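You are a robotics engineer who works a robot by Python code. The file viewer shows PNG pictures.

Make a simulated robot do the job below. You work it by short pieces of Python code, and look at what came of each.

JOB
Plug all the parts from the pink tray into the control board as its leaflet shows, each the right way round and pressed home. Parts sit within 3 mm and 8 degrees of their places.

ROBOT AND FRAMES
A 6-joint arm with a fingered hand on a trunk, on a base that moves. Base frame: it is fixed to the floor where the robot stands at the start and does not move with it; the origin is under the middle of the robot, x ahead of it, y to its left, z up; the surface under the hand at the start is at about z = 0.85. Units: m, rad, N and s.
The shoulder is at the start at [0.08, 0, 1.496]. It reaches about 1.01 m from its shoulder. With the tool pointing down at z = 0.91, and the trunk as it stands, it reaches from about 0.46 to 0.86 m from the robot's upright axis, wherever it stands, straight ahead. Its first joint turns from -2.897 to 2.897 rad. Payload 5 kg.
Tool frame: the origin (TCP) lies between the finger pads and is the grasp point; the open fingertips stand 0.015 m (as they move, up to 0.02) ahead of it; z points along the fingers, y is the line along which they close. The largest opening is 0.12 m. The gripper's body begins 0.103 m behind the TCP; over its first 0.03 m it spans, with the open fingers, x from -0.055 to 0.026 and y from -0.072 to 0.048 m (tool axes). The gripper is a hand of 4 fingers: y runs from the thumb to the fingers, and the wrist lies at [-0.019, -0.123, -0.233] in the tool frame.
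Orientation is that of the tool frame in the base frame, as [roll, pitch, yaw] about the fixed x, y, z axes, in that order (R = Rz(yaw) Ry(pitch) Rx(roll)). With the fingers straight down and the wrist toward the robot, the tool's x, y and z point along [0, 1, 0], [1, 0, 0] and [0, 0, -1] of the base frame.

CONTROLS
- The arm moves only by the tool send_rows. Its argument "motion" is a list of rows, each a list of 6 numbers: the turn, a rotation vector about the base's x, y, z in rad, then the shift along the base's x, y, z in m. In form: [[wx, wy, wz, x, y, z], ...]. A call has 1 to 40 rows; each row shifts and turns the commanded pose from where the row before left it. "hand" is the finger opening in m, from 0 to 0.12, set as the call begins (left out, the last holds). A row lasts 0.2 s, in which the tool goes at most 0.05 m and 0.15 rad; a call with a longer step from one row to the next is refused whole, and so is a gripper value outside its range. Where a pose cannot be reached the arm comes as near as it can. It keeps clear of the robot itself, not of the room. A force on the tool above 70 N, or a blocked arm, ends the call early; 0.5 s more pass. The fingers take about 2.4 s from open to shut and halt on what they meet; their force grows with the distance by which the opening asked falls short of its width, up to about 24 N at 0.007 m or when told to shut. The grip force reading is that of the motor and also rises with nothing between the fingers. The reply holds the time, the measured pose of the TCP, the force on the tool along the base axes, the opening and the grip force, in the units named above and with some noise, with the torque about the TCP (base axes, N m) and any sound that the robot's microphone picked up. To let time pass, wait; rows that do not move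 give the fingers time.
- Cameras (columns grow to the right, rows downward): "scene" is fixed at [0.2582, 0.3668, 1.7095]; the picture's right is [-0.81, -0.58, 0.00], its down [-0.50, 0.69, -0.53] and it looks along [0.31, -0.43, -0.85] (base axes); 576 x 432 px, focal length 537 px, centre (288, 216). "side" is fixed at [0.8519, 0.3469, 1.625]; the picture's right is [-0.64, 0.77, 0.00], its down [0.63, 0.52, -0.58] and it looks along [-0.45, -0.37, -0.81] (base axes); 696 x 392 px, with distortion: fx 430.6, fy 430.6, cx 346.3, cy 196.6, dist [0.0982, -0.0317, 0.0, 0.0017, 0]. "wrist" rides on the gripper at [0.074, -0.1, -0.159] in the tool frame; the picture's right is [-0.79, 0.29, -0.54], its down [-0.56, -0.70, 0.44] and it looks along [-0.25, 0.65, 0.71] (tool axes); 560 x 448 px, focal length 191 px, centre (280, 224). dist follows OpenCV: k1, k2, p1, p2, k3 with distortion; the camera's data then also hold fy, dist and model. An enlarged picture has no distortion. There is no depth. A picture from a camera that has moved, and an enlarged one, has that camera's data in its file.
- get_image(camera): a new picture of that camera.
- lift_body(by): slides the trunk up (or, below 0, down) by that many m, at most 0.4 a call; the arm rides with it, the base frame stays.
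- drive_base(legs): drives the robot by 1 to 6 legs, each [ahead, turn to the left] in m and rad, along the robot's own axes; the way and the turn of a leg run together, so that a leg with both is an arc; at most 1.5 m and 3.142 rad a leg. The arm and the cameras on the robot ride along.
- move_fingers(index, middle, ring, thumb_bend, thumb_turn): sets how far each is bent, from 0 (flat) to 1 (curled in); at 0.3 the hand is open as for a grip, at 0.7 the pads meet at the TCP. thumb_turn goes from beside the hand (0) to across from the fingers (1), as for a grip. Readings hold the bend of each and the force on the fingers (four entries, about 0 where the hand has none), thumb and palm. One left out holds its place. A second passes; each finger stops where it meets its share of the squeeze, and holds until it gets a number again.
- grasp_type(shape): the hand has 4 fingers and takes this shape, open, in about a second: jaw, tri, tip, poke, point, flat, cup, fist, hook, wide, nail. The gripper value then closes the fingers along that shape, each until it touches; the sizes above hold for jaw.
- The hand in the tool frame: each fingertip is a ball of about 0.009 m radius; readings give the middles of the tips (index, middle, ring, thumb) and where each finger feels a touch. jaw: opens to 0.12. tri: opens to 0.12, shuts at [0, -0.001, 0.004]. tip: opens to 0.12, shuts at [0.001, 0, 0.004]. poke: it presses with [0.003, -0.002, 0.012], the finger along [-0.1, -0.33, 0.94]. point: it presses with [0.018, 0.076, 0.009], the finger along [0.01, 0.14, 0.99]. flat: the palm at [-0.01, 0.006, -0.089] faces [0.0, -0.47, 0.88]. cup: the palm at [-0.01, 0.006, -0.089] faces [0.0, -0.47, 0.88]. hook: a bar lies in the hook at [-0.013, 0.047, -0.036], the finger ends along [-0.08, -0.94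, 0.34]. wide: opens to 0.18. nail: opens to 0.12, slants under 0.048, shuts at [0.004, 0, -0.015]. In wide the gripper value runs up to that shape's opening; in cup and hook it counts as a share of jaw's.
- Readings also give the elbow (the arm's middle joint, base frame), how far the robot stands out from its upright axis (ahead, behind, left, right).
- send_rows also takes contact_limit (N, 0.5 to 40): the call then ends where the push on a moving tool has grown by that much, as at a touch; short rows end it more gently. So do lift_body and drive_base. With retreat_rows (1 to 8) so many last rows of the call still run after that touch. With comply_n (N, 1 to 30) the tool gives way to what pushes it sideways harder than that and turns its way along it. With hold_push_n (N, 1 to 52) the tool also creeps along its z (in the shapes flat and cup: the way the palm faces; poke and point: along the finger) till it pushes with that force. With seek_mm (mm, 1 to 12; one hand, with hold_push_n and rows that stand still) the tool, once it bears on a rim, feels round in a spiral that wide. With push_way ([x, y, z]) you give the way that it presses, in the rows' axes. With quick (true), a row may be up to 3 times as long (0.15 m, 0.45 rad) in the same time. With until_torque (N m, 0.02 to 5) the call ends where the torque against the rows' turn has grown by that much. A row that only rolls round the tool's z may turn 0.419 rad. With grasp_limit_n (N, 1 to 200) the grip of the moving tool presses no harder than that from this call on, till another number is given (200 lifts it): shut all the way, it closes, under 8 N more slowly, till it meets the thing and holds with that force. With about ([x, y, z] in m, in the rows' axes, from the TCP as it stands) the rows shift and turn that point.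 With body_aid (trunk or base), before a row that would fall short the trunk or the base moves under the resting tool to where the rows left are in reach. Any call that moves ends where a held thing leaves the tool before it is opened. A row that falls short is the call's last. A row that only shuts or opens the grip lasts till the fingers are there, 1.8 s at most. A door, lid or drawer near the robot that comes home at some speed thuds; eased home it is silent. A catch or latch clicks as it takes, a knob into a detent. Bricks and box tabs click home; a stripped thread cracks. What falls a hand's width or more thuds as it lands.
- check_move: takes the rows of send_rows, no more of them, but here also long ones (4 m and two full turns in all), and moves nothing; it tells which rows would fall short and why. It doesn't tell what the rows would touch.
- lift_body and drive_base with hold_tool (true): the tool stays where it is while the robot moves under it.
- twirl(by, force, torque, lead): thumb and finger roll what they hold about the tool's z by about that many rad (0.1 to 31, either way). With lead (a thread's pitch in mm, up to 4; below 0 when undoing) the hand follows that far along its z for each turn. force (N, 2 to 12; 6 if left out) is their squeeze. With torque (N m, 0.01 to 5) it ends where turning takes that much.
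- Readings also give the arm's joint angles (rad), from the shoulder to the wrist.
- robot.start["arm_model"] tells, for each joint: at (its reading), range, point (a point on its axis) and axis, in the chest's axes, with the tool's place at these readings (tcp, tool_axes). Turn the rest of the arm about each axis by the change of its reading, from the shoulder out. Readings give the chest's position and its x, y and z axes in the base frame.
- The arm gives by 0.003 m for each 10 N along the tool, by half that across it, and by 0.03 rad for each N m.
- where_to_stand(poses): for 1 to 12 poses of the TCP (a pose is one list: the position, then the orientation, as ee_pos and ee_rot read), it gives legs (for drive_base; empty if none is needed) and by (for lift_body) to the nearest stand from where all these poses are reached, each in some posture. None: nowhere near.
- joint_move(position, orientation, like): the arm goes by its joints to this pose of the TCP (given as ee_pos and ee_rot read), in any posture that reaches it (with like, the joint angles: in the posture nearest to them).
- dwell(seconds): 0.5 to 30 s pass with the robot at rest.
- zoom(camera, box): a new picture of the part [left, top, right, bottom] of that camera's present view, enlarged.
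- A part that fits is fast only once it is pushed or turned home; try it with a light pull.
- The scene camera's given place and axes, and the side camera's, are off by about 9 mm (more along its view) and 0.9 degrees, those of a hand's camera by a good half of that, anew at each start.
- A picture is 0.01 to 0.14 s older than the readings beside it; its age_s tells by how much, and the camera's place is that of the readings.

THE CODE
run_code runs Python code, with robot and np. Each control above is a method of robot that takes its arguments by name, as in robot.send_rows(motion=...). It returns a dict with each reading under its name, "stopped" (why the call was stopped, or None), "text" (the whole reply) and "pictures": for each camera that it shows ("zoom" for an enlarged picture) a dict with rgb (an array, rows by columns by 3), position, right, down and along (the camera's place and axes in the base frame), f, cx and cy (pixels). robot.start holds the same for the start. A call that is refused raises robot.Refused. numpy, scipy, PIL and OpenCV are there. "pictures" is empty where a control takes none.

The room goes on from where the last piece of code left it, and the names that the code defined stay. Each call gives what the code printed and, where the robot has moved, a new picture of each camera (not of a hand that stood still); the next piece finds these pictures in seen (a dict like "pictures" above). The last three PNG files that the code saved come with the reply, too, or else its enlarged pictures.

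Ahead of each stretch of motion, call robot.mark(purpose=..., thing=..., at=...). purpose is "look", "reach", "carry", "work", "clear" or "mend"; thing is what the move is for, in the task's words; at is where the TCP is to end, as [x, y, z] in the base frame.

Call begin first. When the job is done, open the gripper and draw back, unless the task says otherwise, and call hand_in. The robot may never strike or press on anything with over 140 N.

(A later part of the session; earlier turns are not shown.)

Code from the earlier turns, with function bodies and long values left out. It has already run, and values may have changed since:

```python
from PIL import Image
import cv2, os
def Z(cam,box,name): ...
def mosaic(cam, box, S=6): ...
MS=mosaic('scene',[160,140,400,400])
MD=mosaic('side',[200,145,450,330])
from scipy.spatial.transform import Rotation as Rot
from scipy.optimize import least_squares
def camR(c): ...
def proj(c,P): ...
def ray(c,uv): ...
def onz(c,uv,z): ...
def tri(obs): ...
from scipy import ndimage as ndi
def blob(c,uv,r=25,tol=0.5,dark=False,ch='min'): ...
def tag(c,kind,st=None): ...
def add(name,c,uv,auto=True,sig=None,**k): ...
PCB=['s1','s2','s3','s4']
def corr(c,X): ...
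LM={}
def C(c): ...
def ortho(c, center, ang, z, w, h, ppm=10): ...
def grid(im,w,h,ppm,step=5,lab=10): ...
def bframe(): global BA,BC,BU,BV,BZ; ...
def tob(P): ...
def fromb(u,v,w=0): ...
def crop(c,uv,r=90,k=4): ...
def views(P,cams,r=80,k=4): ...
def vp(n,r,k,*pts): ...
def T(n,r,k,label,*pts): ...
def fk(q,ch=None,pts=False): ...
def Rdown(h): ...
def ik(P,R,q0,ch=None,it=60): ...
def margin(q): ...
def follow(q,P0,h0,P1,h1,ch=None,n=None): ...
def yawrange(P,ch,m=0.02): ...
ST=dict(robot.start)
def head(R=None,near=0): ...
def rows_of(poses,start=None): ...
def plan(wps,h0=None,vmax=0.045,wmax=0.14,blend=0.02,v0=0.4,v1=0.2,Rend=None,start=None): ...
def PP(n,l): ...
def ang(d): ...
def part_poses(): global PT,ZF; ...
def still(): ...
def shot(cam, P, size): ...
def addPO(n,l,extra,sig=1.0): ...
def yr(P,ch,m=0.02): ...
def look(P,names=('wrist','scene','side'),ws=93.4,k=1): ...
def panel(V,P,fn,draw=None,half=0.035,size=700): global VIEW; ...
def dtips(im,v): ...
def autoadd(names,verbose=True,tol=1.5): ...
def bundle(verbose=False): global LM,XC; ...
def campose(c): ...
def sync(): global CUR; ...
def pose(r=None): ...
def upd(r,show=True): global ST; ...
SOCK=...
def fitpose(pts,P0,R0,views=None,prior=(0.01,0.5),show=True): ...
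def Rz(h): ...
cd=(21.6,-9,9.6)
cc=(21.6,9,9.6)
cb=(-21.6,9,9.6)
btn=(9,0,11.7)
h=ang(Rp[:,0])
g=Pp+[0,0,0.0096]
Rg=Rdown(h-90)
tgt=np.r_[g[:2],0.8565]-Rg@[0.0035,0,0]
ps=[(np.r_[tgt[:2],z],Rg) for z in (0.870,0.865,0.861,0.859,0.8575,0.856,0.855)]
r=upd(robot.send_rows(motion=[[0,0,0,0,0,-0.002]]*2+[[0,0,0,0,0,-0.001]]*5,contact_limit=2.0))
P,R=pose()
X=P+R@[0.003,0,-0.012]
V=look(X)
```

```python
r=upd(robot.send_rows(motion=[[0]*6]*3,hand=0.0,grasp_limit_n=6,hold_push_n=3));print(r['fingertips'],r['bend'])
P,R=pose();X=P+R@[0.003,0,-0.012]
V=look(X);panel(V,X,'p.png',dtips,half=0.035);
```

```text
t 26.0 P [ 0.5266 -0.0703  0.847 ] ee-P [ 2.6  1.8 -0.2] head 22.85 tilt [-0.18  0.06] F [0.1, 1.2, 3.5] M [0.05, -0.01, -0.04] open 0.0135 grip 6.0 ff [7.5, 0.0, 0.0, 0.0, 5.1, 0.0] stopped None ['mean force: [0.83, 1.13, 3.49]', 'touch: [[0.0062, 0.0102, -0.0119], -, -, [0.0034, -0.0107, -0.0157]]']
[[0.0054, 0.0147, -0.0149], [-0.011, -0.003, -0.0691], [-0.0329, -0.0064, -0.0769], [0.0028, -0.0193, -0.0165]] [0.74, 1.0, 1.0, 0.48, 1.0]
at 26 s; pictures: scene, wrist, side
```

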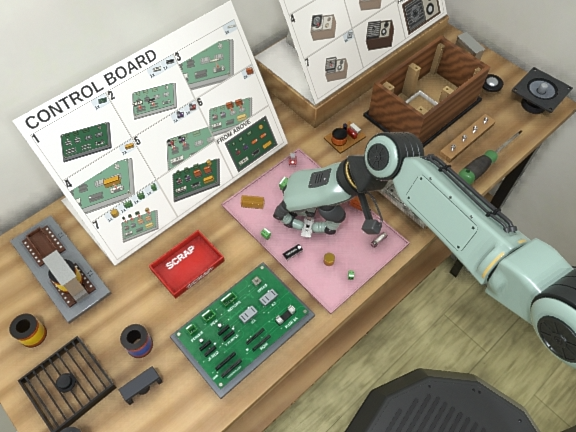

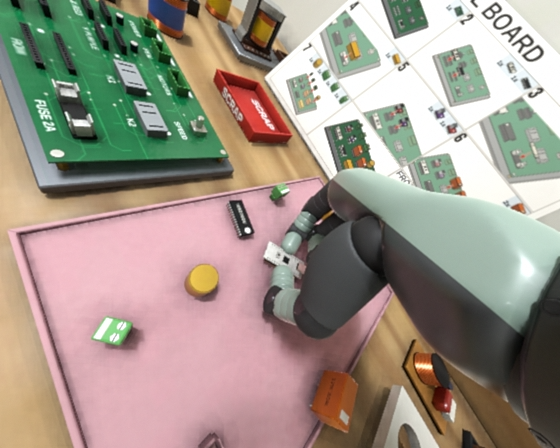

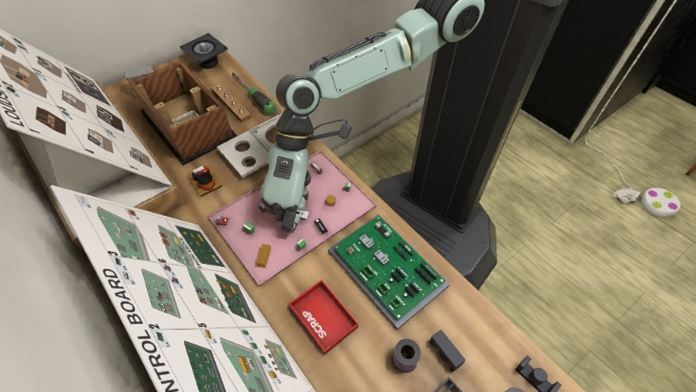

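View /workdir/runs/start0/p.png

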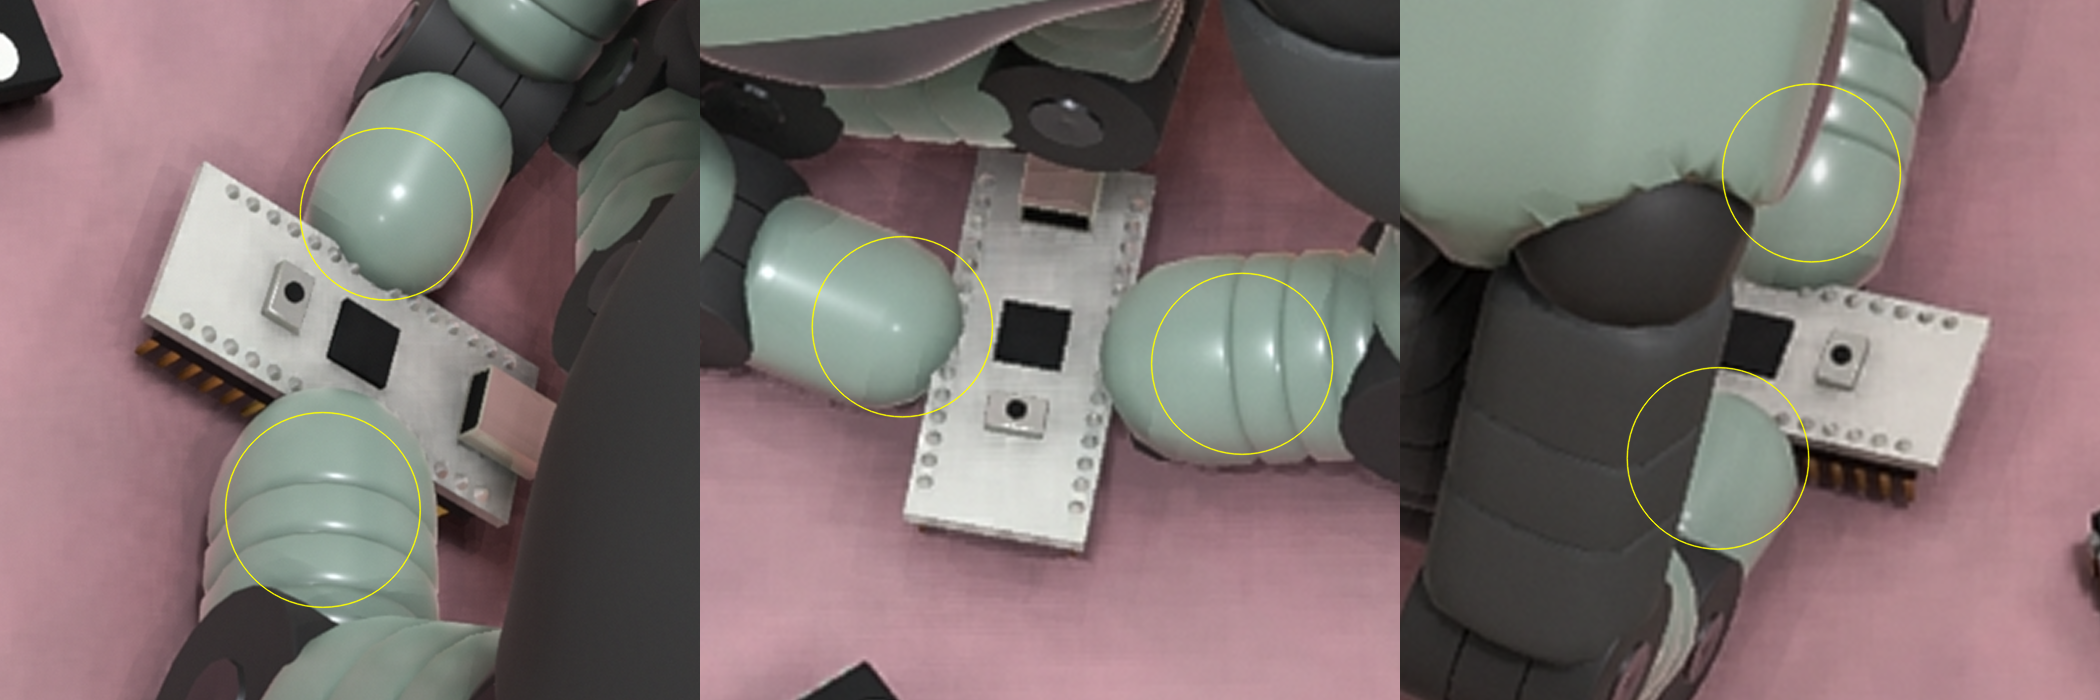

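```python
robot.mark(purpose='carry',thing='controller',at=fromb(-62,-40,0).tolist())
r=upd(robot.send_rows(motion=[[0,0,0,0,0,0.004],[0,0,0,0,0,0.008],[0,0,0,0,0,0.008]]));print(r['fingertips'])
P,R=pose();X=P+R@[0.003,0,-0.014]
V=look(X);panel(V,X,'p.png',None);
```

```text
t 27.1 P [ 0.5289 -0.0687  0.8668] ee-P [0.6 0.5 0.8] head 22.74 tilt [-0.18 -0.01] F [-0.1, -0.3, 0.3] M [-0.06, 0.02, -0.02] open 0.0131 grip 6.0 ff [4.4, 0.0, 0.0, 0.1, 4.4, 0.0] stopped None ['touch: [[0.0048, 0.0067, -0.0148], -, -, [0.0033, -0.0106, -0.0155]]']
[[0.0054, 0.0147, -0.0149], [-0.011, -0.003, -0.0691], [-0.0332, -0.0055, -0.0774], [0.0028, -0.0193, -0.0165]]
at 27 s; pictures: scene, wrist, side
```

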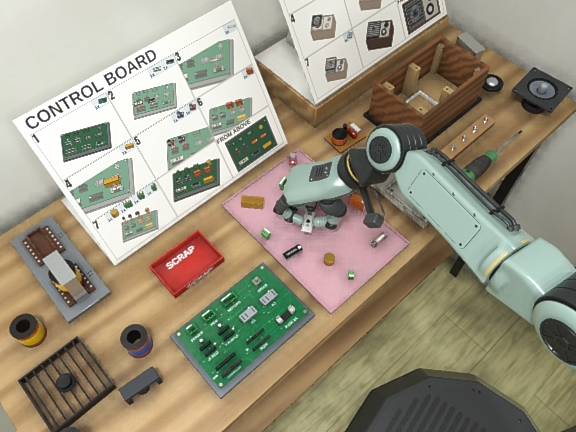

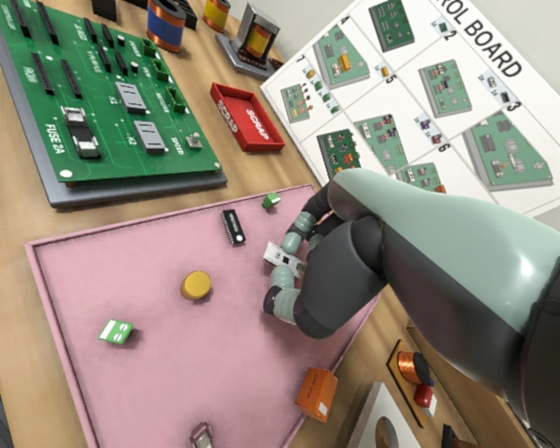

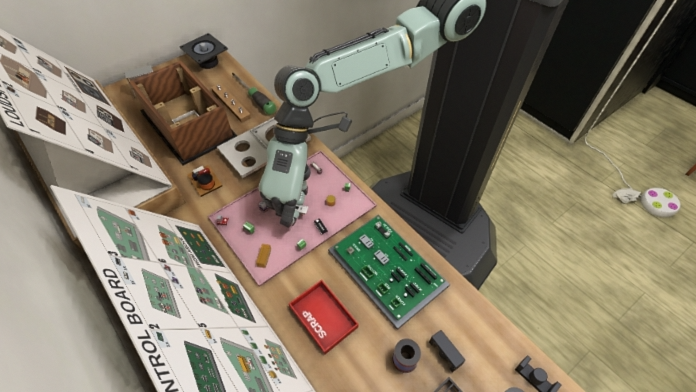

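View /workdir/runs/start0/p.png

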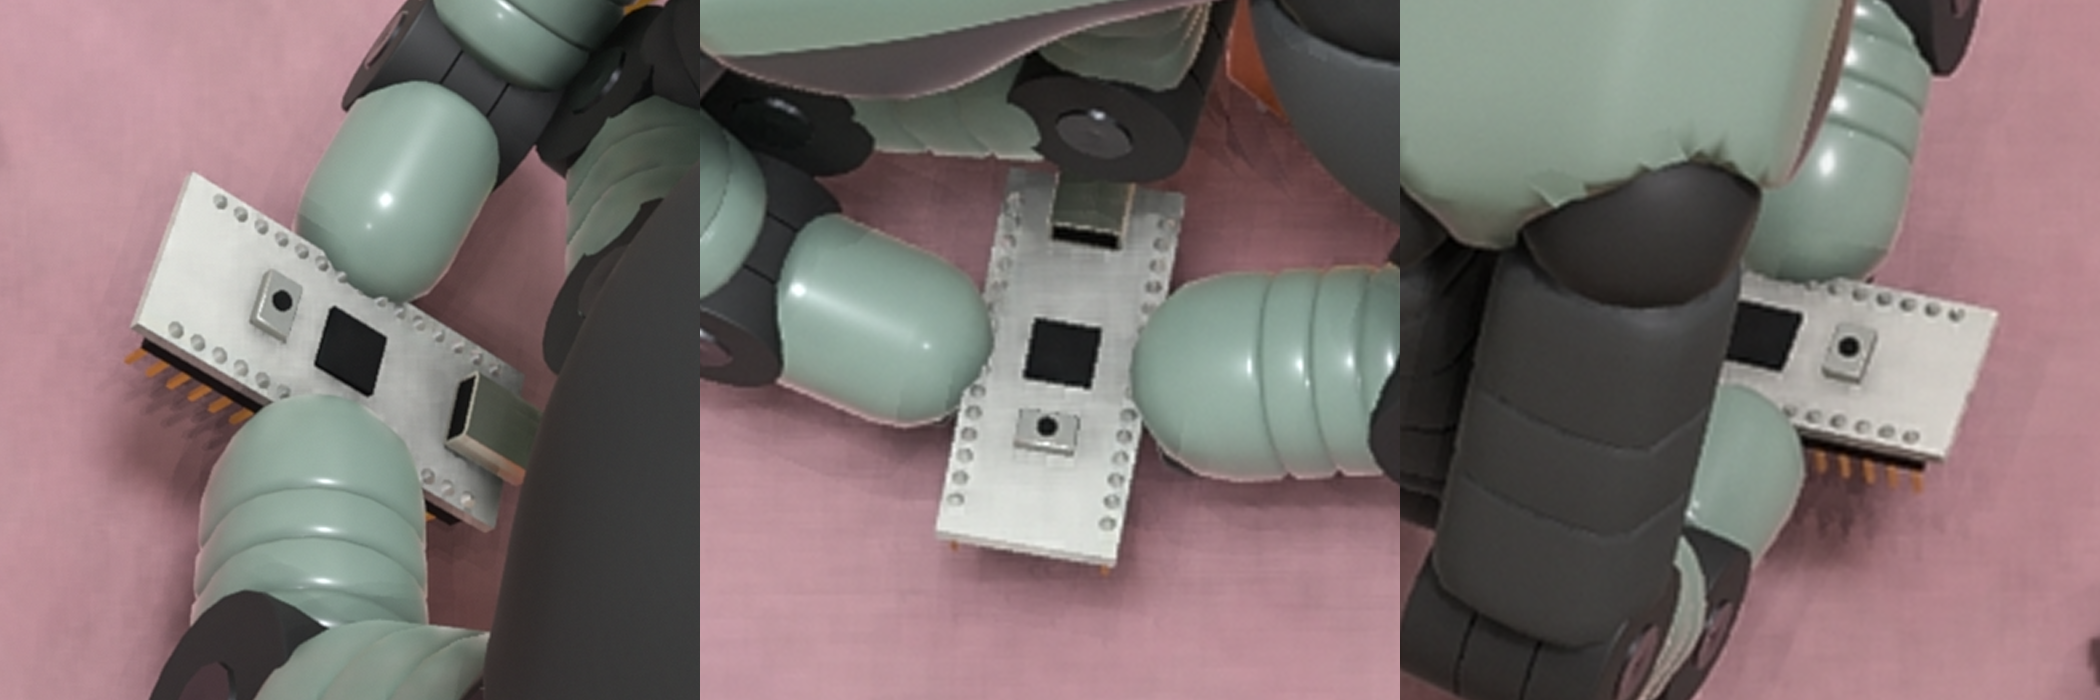

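```python
def find_dots(c):
    im=ortho(c,BC,BA,BZ,190,120,10);g=im.min(2).astype(float);g=ndi.gaussian_filter(g,1)
    lab,n=ndi.label(g>125);out=[]
    for i,sl in enumerate(ndi.find_objects(lab)):
        m=lab[sl]==i+1;hh,ww=m.shape;a=m.sum()
        if 12<=hh<=38 and abs(hh-ww)<=3 and a>0.72*hh*ww:
            cy,cx=ndi.center_of_mass(m);out.append(((sl[1].start+cx+.5)/10-95,60-(sl[0].start+cy+.5)/10,hh/10))
    return np.array(out)
A=find_dots(MS);B=find_dots(MD);VIA=[]
for a in A:
    d=np.linalg.norm(B[:,:2]-a[:2],axis=1);j=d.argmin()
    if d[j]<0.35: VIA.append((a+B[j])/2)
VIA=np.array(VIA);print(len(A),len(B),len(VIA));print(VIA.round(1).tolist())
BL=[(fromb(u,v,0),d) for u,v,d in VIA]+[(LM[n],5.4) for n in PCB+['capX','capY']]
def locate(verbose=True,extra=True):
    """wrist camera against board (and tray) landmarks -> dpose"""
    global DP
    c0=tag(dict(robot.get_image(camera='wrist')['pictures']['wrist']),'wrist',ST);c0['ee']=pose()
    U=np.array([proj(C(c0),p) for p,d in BL]);ok=(U[:,0]>6)&(U[:,0]<554)&(U[:,1]>6)&(U[:,1]<442)&(np.array([(p-c0['position'])@c0['along'] for p,d in BL])>0.03)
    todo=list(np.where(ok)[0]);obs=[]
    while todo:
        u=U[todo[0]];near=[j for j in todo if abs(U[j,0]-u[0])<70 and abs(U[j,1]-u[1])<54]
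        ctr=(U[near].min(0)+U[near].max(0))/2
        if np.abs(ctr-u)[0]>38 or np.abs(ctr-u)[1]>30: ctr=u
        x0=float(np.clip(ctr[0]-46.7,0,560-93.4));y0=float(np.clip(ctr[1]-37.4,0,448-74.8))
        c=tag(dict(robot.zoom(camera='wrist',box=[x0,y0,x0+93.4,y0+74.72])['pictures']['zoom']),'wrist',ST);c['ee']=pose()
        first=todo[0]
        for j in list(todo):
            p,d=BL[j];v=proj(C(c),p);s=c['f']/((p-c['position'])@c['along'])/1000
            if j!=first and not(20<v[0]<540 and 20<v[1]<428): continue
            todo.remove(j)
            try:
                r=int(s*(d/2+2.5));x,y=int(v[0]),int(v[1]);x0_,y0_=max(x-r,0),max(y-r,0)
                gi=c['rgb'][y0_:y+r+1,x0_:x+r+1].min(2).astype(float);sg=s*d/4
                dog=ndi.gaussian_filter(gi,sg)-ndi.gaussian_filter(gi,sg*2.5);iy,ix=np.unravel_index(dog.argmax(),dog.shape)
                if dog.max()<12: continue
                w,a=blob(c,(x0_+ix,y0_+iy),r=int(s*(d/2+1.2))+3)
                e=np.array([proj(C(c),p+q*d/2000)-v for q in (BU,BV)]);a0=np.pi*abs(np.linalg.det(e))
                if 0.7<a/a0<1.45: obs.append((c,p,w))
            except Exception as ex: pass
    def res(x):
        r=[]
        for c,p,w in obs:
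            c['dpose']=x;r+=list((proj(C(c),p)-w)/0.5)
        return np.r_[r,x/np.array([0.003]*3+[0.001]*3)]
    DP=np.zeros(6)
    if len(obs)>=3:
        s=least_squares(res,np.zeros(6),x_scale=1e-3,loss='cauchy',f_scale=2);DP=s.x;e=np.linalg.norm(res(DP)[:-6].reshape(-1,2),axis=1)*0.5
        if verbose: print('locate n',len(obs),'median px %.2f'%np.median(e),'bad',int((e>1.5).sum()),'dpose',(DP*1000).round(1))
    else: print('locate: too few',len(obs))
    return DP
def truepose():
    P,R=pose();return P+DP[3:],Rot.from_rotvec(DP[:3]).as_matrix()@R
locate()
def look(P,names=('wrist','scene','side'),ws=93.4,loc=True):
    global DP
    if loc: locate()
    out={}
    for n in names: out[n]=shot(n,P,{'wrist':ws,'scene':96,'side':116}[n])
    if 'wrist' in out: out['wrist']['ee']=pose();out['wrist']['dpose']=DP.copy()
    return out
V['wrist']['ee']=pose();V['wrist']['dpose']=DP.copy()
old=VIEW[0];cc_=C(V['wrist'])
for k_ in ('position','right','down','along'): old[k_]=cc_[k_]
Pp,Rp=fitpose([(cd,(192,172)),(cc,(132,323)),(btn,(282,300)),(cb,(493,527)),(cd,(937,529)),(cc,(1115,557)),(btn,(1047,427)),(cb,(1185,194)),(cc,(1998,313)),(cd,(1944,456)),(btn,(1849,346))],X-[0,0,0.0096],Rz(113))
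Pt,Rt=truepose();INH=(Rt.T@(Pp-Pt),Rt.T@Rp);print(INH)
Image.fromarray(np.zeros((8,8,3),np.uint8)).save('blank.png')
```

```text
37 39 26
[[-17.0, 47.6, 1.8], [50.3, 44.1, 1.8], [-47.9, 39.5, 1.6], [44.8, 35.8, 1.8], [-17.4, 34.6, 1.8], [-13.8, 19.8, 1.7], [-26.3, 18.7, 1.5], [-15.2, 5.5, 1.8], [-56.0, 3.0, 3.6], [-18.0, 3.0, 3.5], [43.6, -2.0, 1.5], [-46.7, -5.5, 1.7], [-13.5, -6.6, 1.7], [-53.3, -6.8, 1.8], [-87.8, -8.3, 1.8], [37.4, -10.3, 1.7], [43.1, -15.6, 1.8], [-5.7, -27.0, 1.6], [-13.1, -27.4, 1.6], [33.9, -27.9, 1.8], [-87.6, -31.7, 1.8], [-82.2, -36.5, 1.6], [-23.5, -39.9, 3.5], [6.8, -40.8, 1.6], [-28.1, -44.3, 1.8], [41.0, -50.0, 1.6]]
locate n 24 median px 0.21 bad 1 dpose [-0.4 -0.7  1.7  0.1 -0.1 -0.3]
fit P [ 0.5262 -0.0653  0.872 ] rpy [ -0.6   0.6 115.4] res [-1, 0, 2, 1, -2, 1, 0, 2, -3, 0, -1, 2, -1, -2, -1, -1, 0, -1, 1, -1, 1, -1]
(array([ 0.0043, -0.0012, -0.0055]), array([[ 0.9989, -0.0452,  0.0106],
       [-0.0451, -0.9989, -0.014 ],
       [ 0.0112,  0.0135, -0.9998]]))
at 27 s; pictures: blank.png
```

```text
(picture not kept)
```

```python
def tool_for(u,v,w,inh=None,yaw=0):
    p,r=inh or INH
    Rp=Rz(np.degrees(BA)+yaw);Rt=Rp@r.T
    return fromb(u,v,w)-Rt@p,Rt
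Pt,Rt=tool_for(-62,-40,8.5+4.5);ht=head(Rt,near=168);print(Pt,ht)
robot.mark(purpose='carry',thing='controller',at=tool_for(-62,-40,7.5)[0].tolist())
P,R=pose()
ps=plan([(np.r_[P[:2]+[-0.003,0.02],0.903],head()+10),(np.r_[Pt[:2]+[0.002,-0.012],0.897],ht-8),(Pt,ht)],h0=23,Rend=Rt,blend=0.02)
rows=rows_of(ps);print(len(rows),robot.check_move(motion=rows)['text'])
r=upd(robot.send_rows(motion=rows))
P,R=pose();X=P+R@INH[0]+[0,0,0.003]
V=look(X);panel(V,X,'p.png',None);
```

```text
[0.4775 0.2275 0.8787] 165.85033406079887
21 every row is in reach
fingertips at the last pose, as now bent (base frame): [[0.462, 0.227, 0.893], [0.482, 0.239, 0.947], [0.489, 0.26, 0.955], [0.494, 0.221, 0.895]]
t 31.6 P [0.4793 0.2284 0.8766] ee-P [-0.5 -0.7  0.5] head 166.24 tilt [ 0.47 -0.93] F [-0.6, 0.0, 0.1] M [0.02, 0.0, -0.03] open 0.0131 grip 5.8 ff [4.5, 0.0, 0.1, 0.0, 4.2, 0.0] stopped None ['touch: [[0.0033, 0.0078, -0.0149], -, -, [0.0037, -0.012, -0.0165]]']
locate n 21 median px 0.29 bad 1 dpose [ 2.  -1.4  0.6  0.4 -0.7  0.2]
at 32 s; pictures: scene, wrist, side
```

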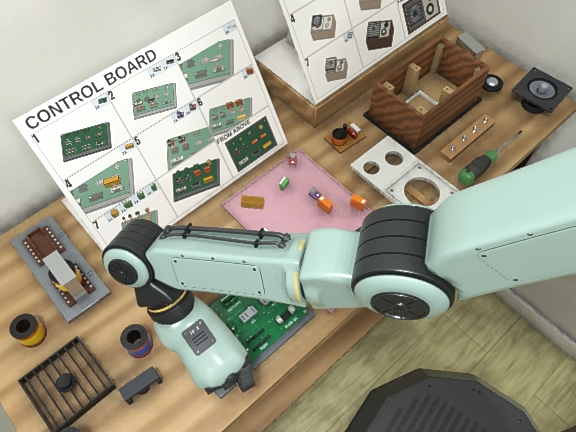

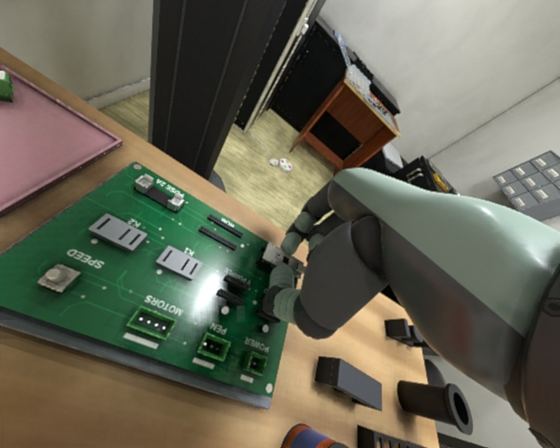

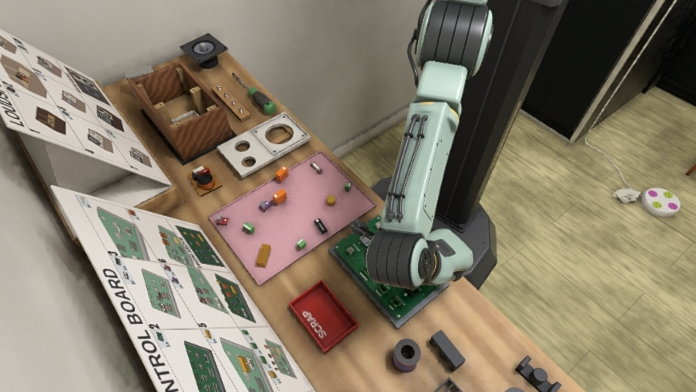

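View /workdir/runs/start0/p.png

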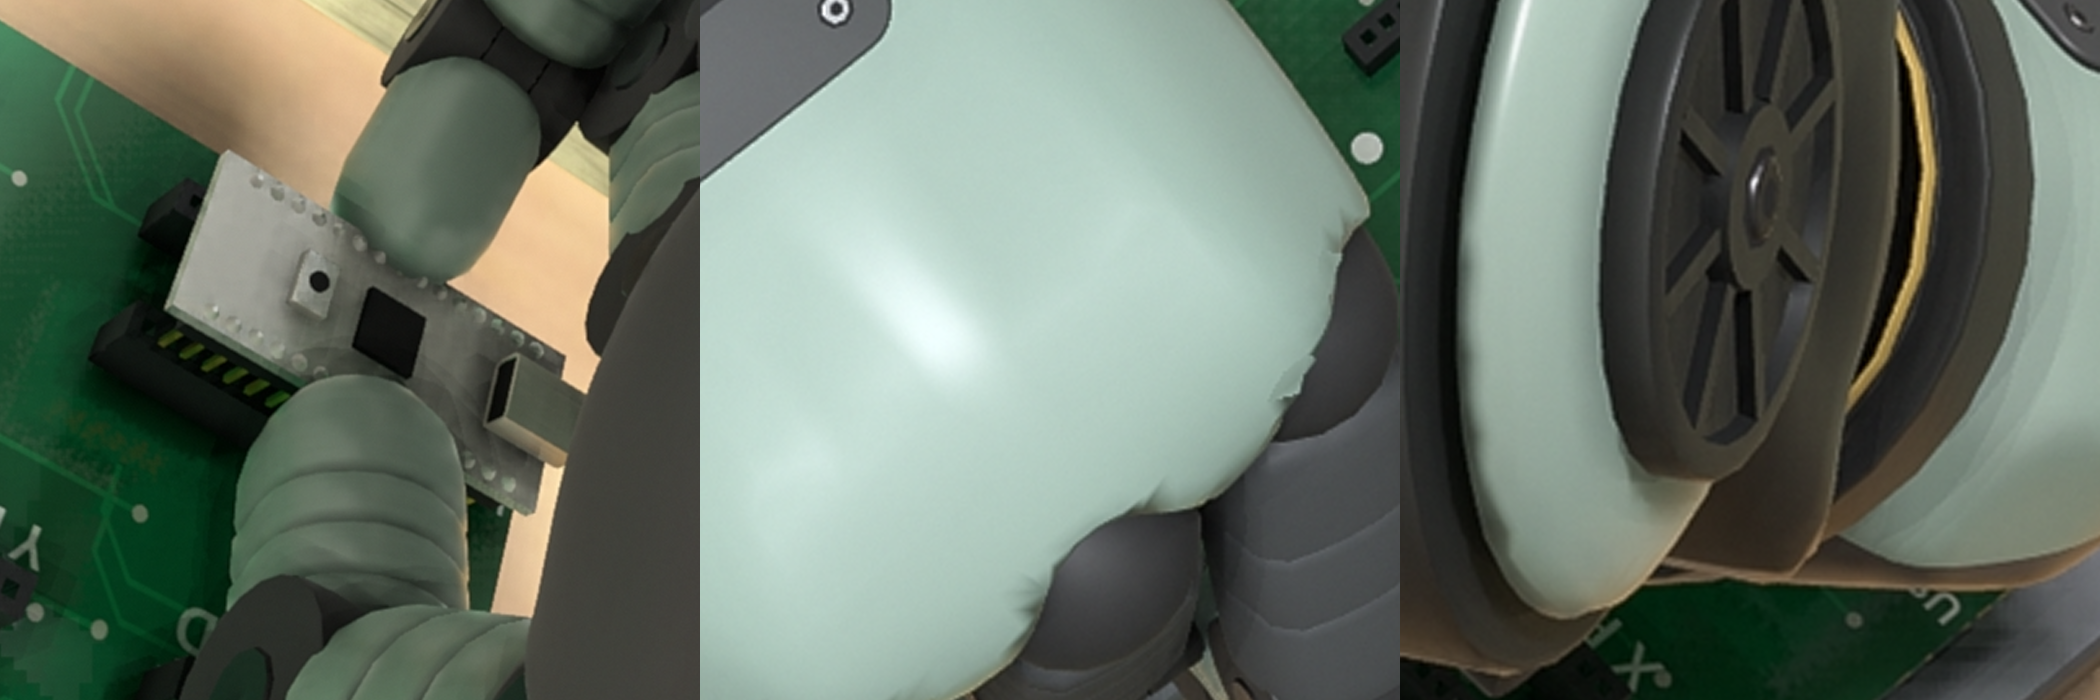

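```python
def box(x0,x1,y0,y1,z0,z1):
    E=[]
    for z in (z0,z1):
        c=[(x0,y0,z),(x1,y0,z),(x1,y1,z),(x0,y1,z)];E+=[(c[i],c[(i+1)%4]) for i in range(4)]
    E+=[((x,y,z0),(x,y,z1)) for x in (x0,x1) for y in (y0,y1)]
    return E
def rect(x0,x1,y0,y1,z):
    c=[(x0,y0,z),(x1,y0,z),(x1,y1,z),(x0,y1,z)];return [(c[i],c[(i+1)%4]) for i in range(4)]
def circ(x,y,z,r,n=16):
    c=[(x+r*np.cos(a),y+r*np.sin(a),z) for a in np.arange(n)*2*np.pi/n];return [(c[i],c[(i+1)%n]) for i in range(n)]
def pins(n,w,z0,z1): return [(((i-(n-1)/2)*2.54,y,z0),((i-(n-1)/2)*2.54,y,z1)) for i in range(n) for y in (-w,w)]
def holes(n,w,z):
    E=[]
    for y in (-w,w):
        E+=rect(-(n*1.27+0.8),n*1.27+0.8,y-2.1,y+2.1,z)
        for i in range(n): x=(i-(n-1)/2)*2.54;E+=rect(x-.65,x+.65,y-.65,y+.65,z)
    return E
MOD={'ctl':rect(-21.6,21.6,-9,9,9.6)+pins(15,7.62,0,5.5)+circ(9,0,11.7,1),
     'rom':rect(-18.4,18.4,-6.9,6.9,8.0)+pins(14,7.62,0,4)+circ(-14.6,0,8.2,2.7)}
SM={'ctl':holes(15,7.62,8.5),'rom':holes(14,7.62,5.0),'red':holes(8,6.35,8.5),'pur':holes(8,6.35,8.5)}
def drawE(im,v,E,P,R,col):
    for a,b in E:
        u=proj(v,P+(np.array([a,b])/1000)@R.T)
        cv2.line(im,tuple((u[0]*16-8).astype(int).tolist()),tuple((u[1]*16-8).astype(int).tolist()),col,1,cv2.LINE_AA,4)
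def inhand():
    Pt,Rt=truepose();return Pt+Rt@INH[0],Rt@INH[1]
def report(n,Pp,Rp):
    e=tob(Pp)-[*SOCK[n],0];a=Rot.from_matrix(Rz(np.degrees(BA)).T@Rp).as_euler('xyz',degrees=True)
    print(n,'du,dv,w (mm)',e.round(2),'roll,pitch,yaw',a.round(1))
def show(n,V,Pp,Rp,half=0.03,gam=0.6,size=700,sock=True,fn='p.png',dz=0.004):
    def d(im,v):
        im[:]=(255*(im/255.)**gam).astype(np.uint8)
        if sock and n in SM: drawE(im,v,SM[n],fromb(*SOCK[n]),Rz(np.degrees(BA)),(0,255,255))
        drawE(im,v,MOD[n],Pp,Rp,(255,0,0))
    a=panel(V,Pp+[0,0,dz],None,d,half,size)
    b=np.hstack([(255*(v['rgb']/255.)**gam).astype(np.uint8) for v in VIEW])
    Image.fromarray(np.vstack([b,a]) if len(V)>1 else np.hstack([b,a])).save(fn)
Pp,Rp=inhand();report('ctl',Pp,Rp)
show('ctl',{'wrist':V['wrist']},Pp,Rp,size=1000)
```

```text
ctl du,dv,w (mm) [-0.58  2.14 11.15] roll,pitch,yaw [-0.1 -0.1  0.4]
at 32 s; pictures: p.png
```

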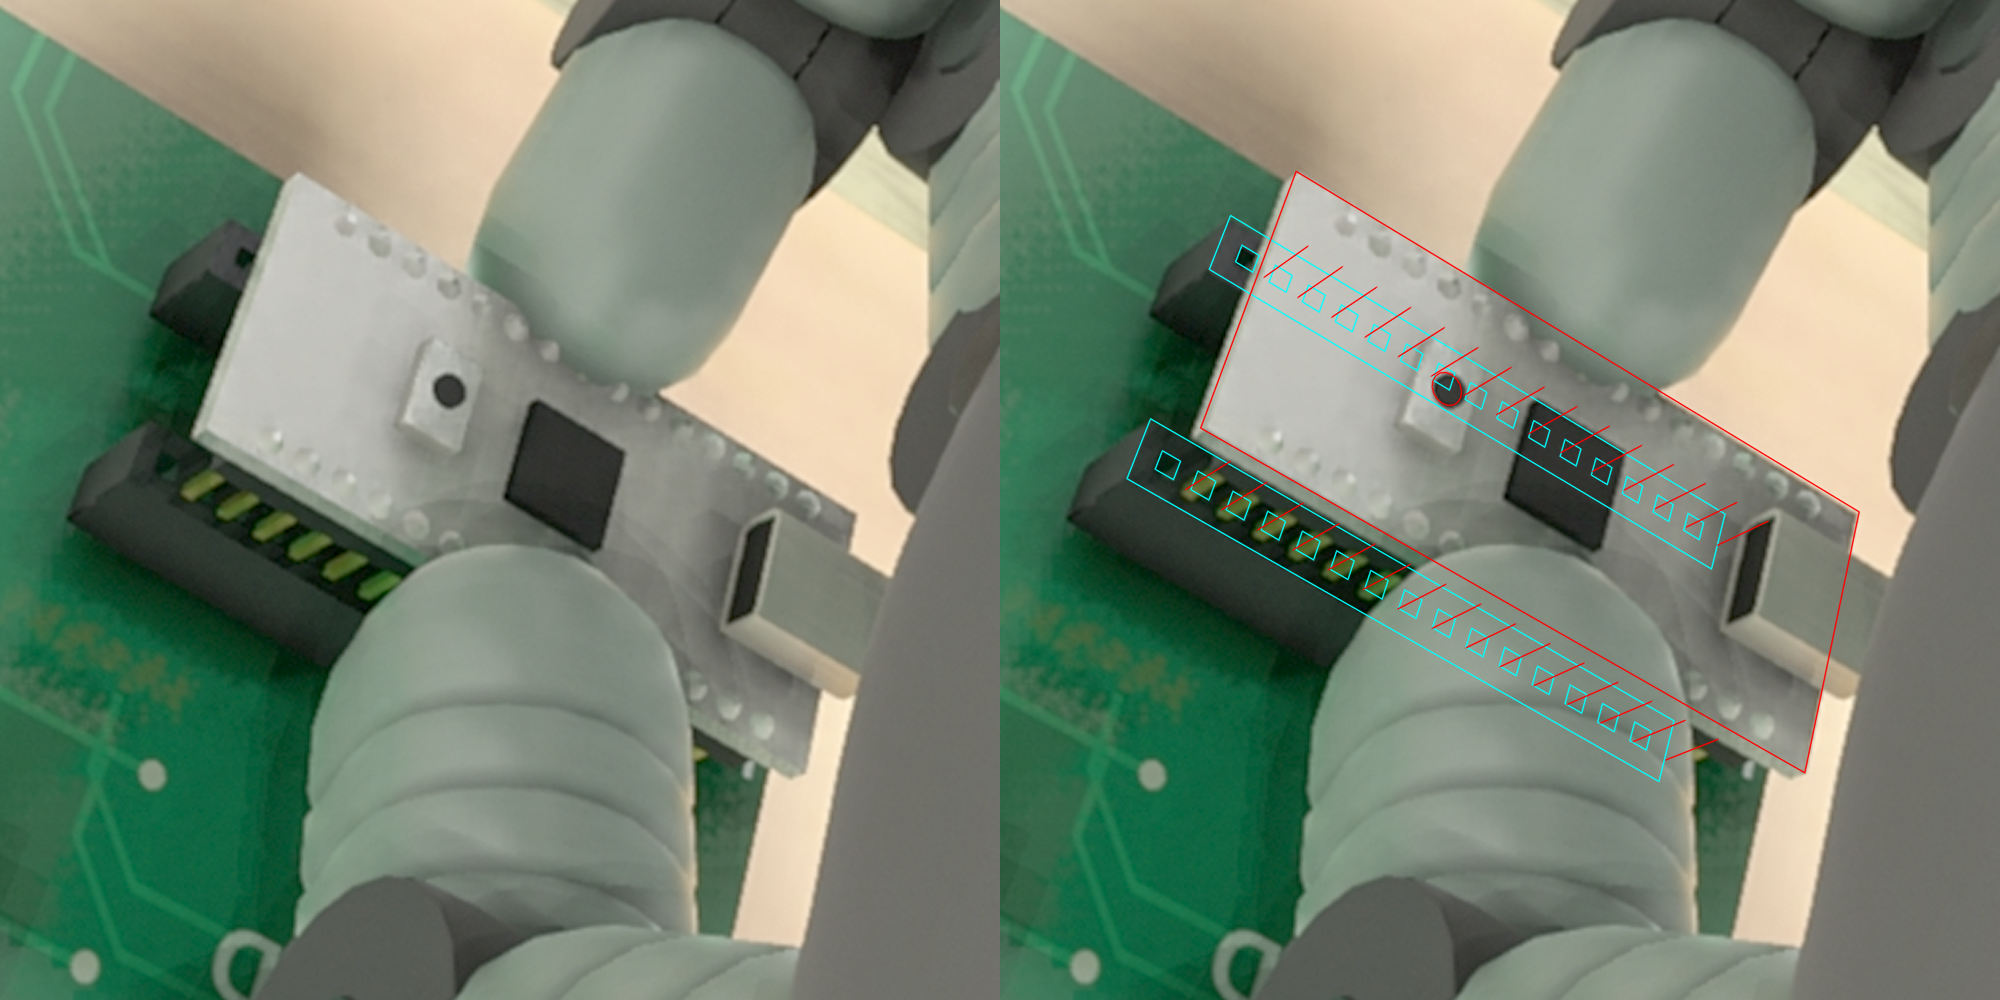

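```python
def nudge(n,w,Pp=None,Rp=None,rot=True,nrows=2,du=0,dv=0,yaw=0,**kw):
    if Pp is None: Pp,Rp=inhand()
    Pt,Rt=truepose()
    Rg=Rz(np.degrees(BA)+yaw) if rot else Rp
    Q=Rg@Rp.T;G=fromb(SOCK[n][0]+du,SOCK[n][1]+dv,w)
    Pn=G+Q@(Pt-Pp);d=Pn-Pt;wv=Rot.from_matrix(Q).as_rotvec()
    rows=[np.r_[wv*0.7,d[:2]*0.7,d[2]*0.4].tolist(),np.r_[wv*0.3,d[:2]*0.3,d[2]*0.6].tolist()]
    print('nudge',(d*1000).round(2),np.degrees(wv).round(2))
    return upd(robot.send_rows(motion=rows,**kw))
def check(n,names=('wrist',),**k):
    global V,Pp,Rp
    P,R=pose();V=look(P+R@INH[0]+[0,0,0.004],names);Pp,Rp=inhand();report(n,Pp,Rp)
    show(n,V,Pp,Rp,size=1000 if len(names)==1 else 700,**k)
nudge('ctl',9.6);check('ctl')
```

```text
nudge [-2.17 -0.14 -1.55] [ 0.04 -0.08 -0.42]
t 32.4 P [0.4767 0.227  0.8747] ee-P [-2.7  1.5  1.9] head 165.71 tilt [ 0.93 -0.64] F [0.5, 0.3, 0.8] M [0.0, 0.02, 0.01] open 0.0134 grip 6.0 ff [4.3, 0.0, 0.0, 0.0, 4.4, 0.0] stopped None ['touch: [[0.0051, 0.0071, -0.0149], -, -, [0.0037, -0.0112, -0.0149]]']
numpy/_core/fromnumeric.py:3860: RuntimeWarning: Mean of empty slice.
  return _methods._mean(a, axis=axis, dtype=dtype,
numpy/_core/_methods.py:144: RuntimeWarning: invalid value encountered in divide
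  ret = ret.dtype.type(ret / rcount)
locate n 22 median px 0.18 bad 1 dpose [ 1.4 -0.7 -0.6  0.1  0.2  1.4]
ctl du,dv,w (mm) [ 0.51 -0.67 10.3 ] roll,pitch,yaw [ 0.3  0.3 -0.2]
at 32 s; pictures: scene, wrist, side, p.png
```

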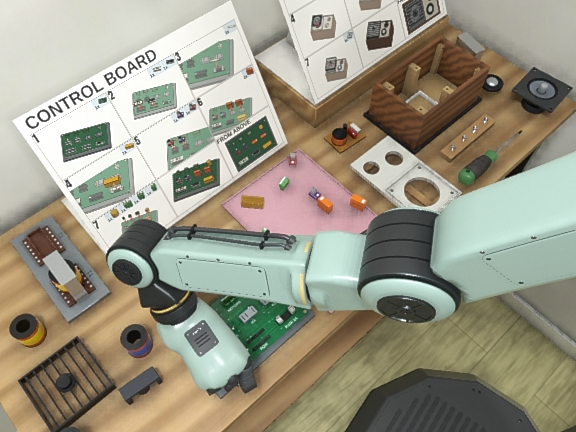

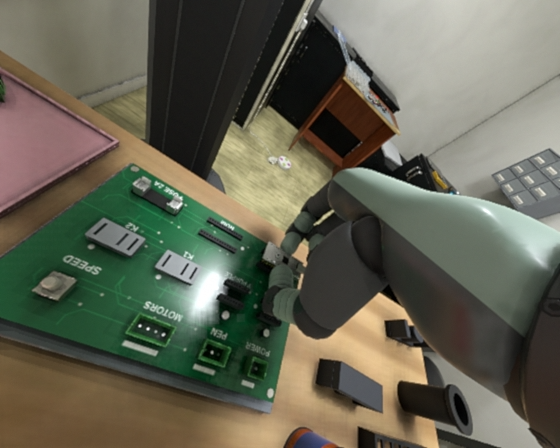

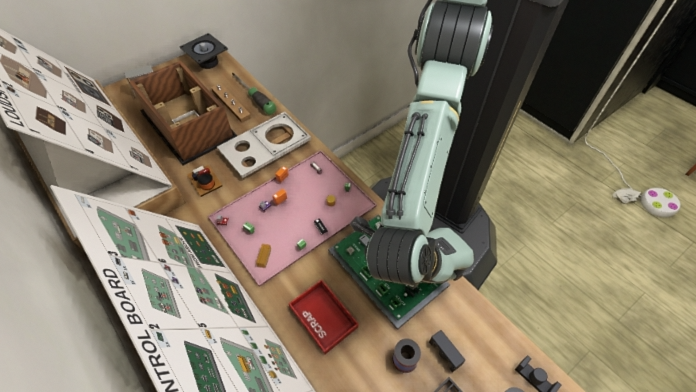

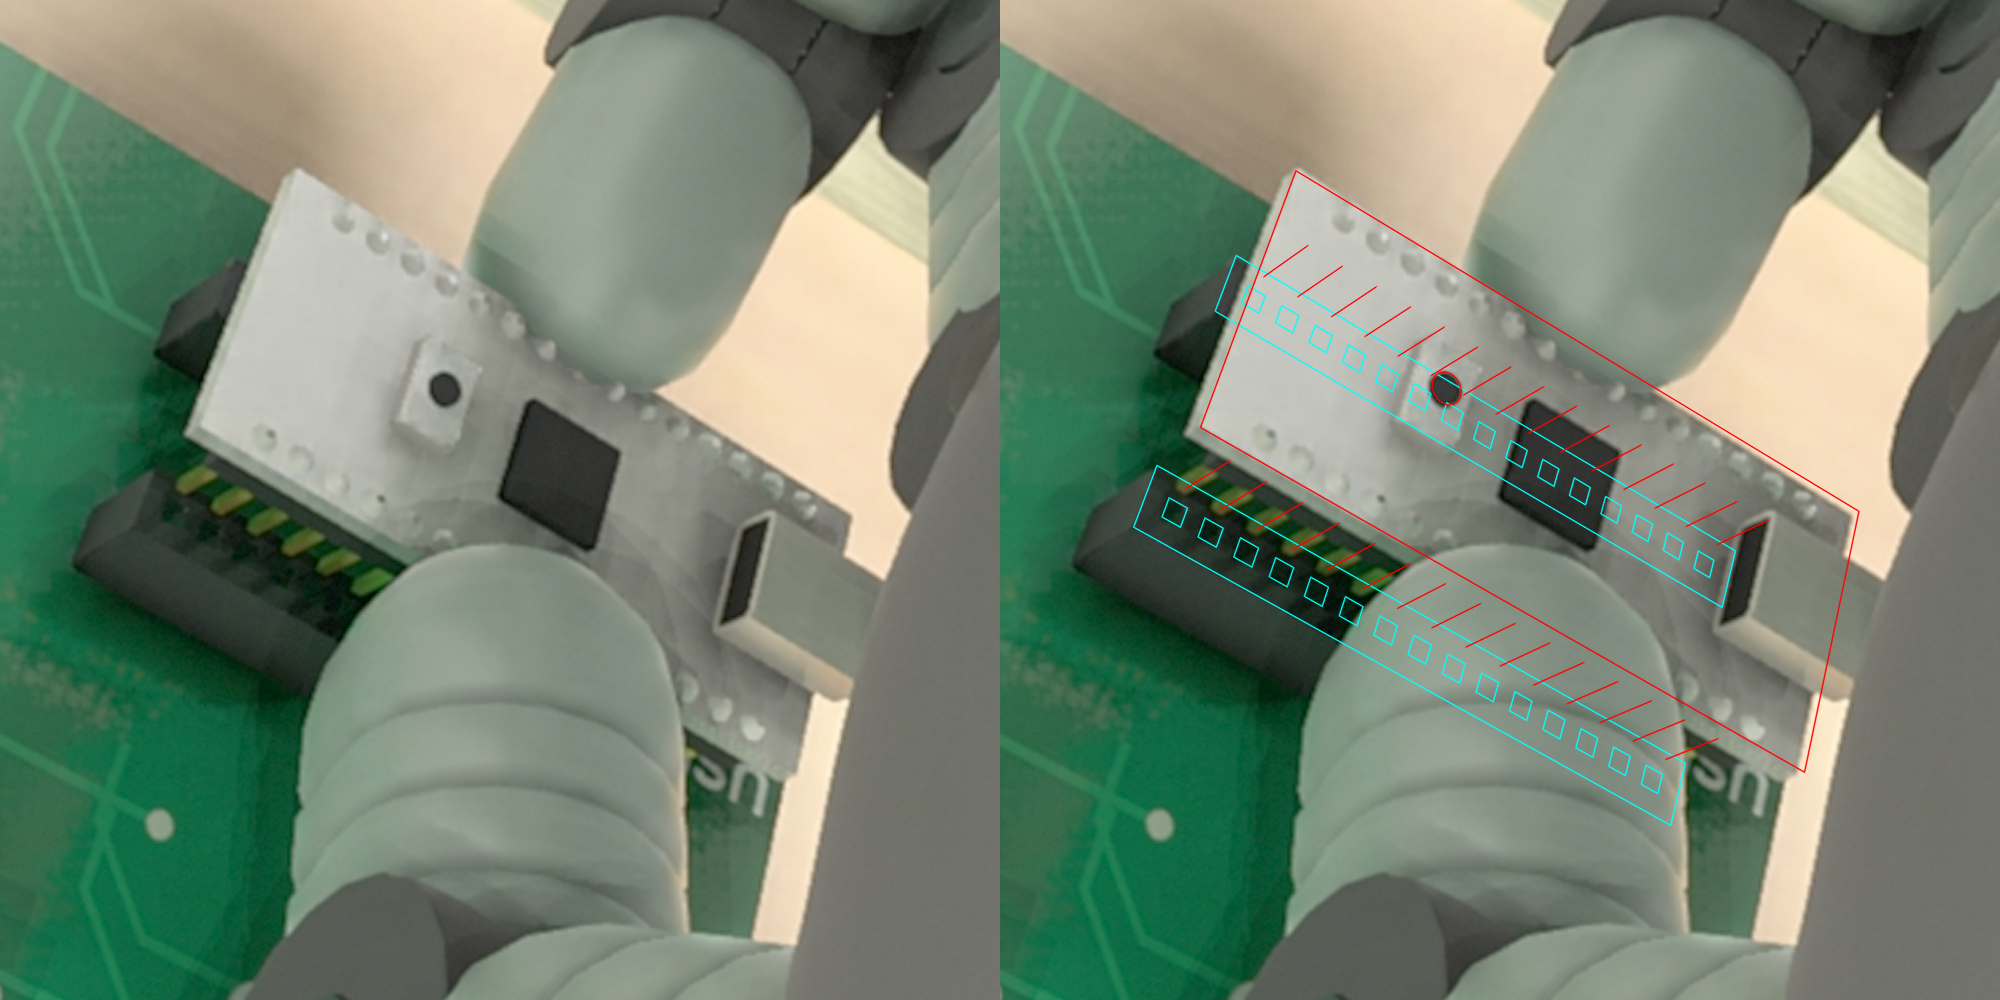

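View /workdir/runs/start0/p.png

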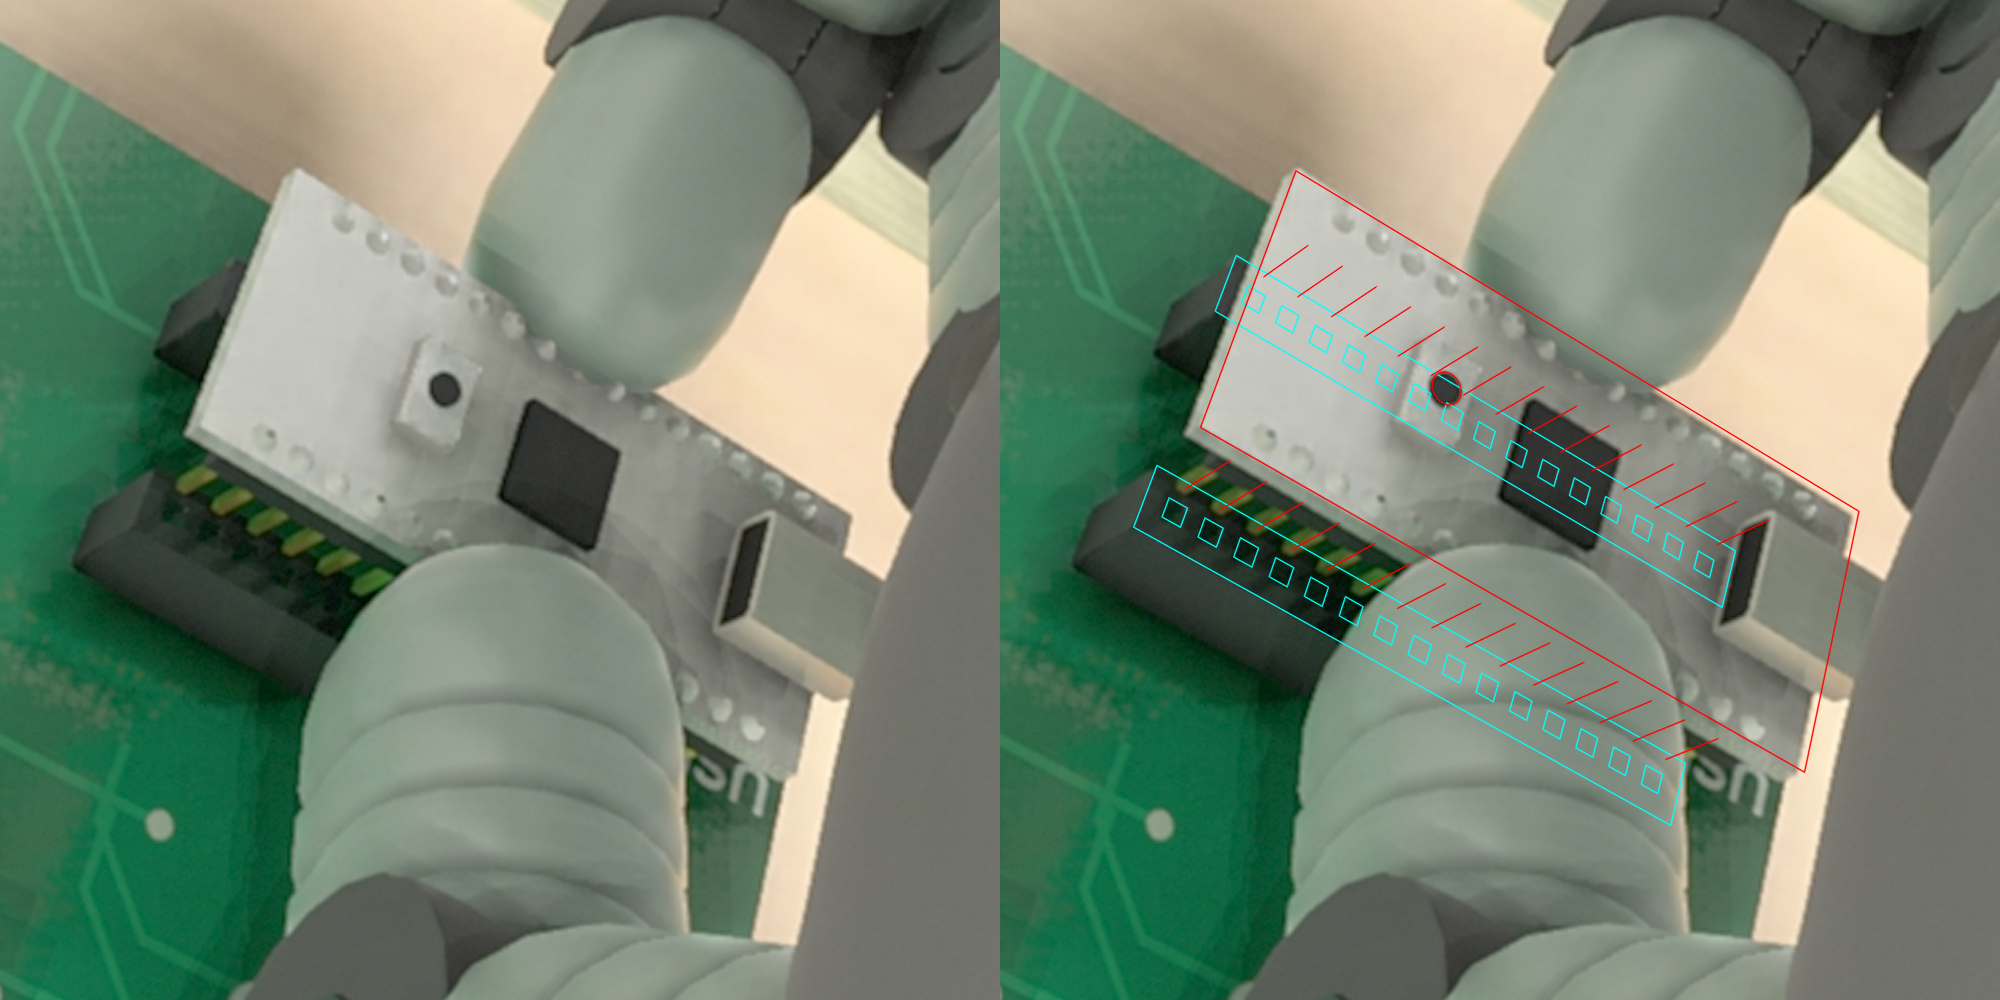

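```python
import warnings;warnings.filterwarnings('ignore')
sync();print(pose()[0]);check('ctl')
print(robot.check_move(motion=[[0]*6])['text'])
```

```text
[0.4767 0.227  0.8747]
locate n 22 median px 0.18 bad 1 dpose [ 1.3 -0.7 -0.6  0.1  0.2  1.4]
ctl du,dv,w (mm) [ 0.51 -0.67 10.3 ] roll,pitch,yaw [ 0.3  0.3 -0.2]
every row is in reach
fingertips at the last pose, as now bent (base frame): [[0.46, 0.227, 0.891], [0.479, 0.239, 0.945], [0.487, 0.26, 0.953], [0.492, 0.221, 0.894]]
at 32 s; pictures: scene, wrist, side, p.png
```

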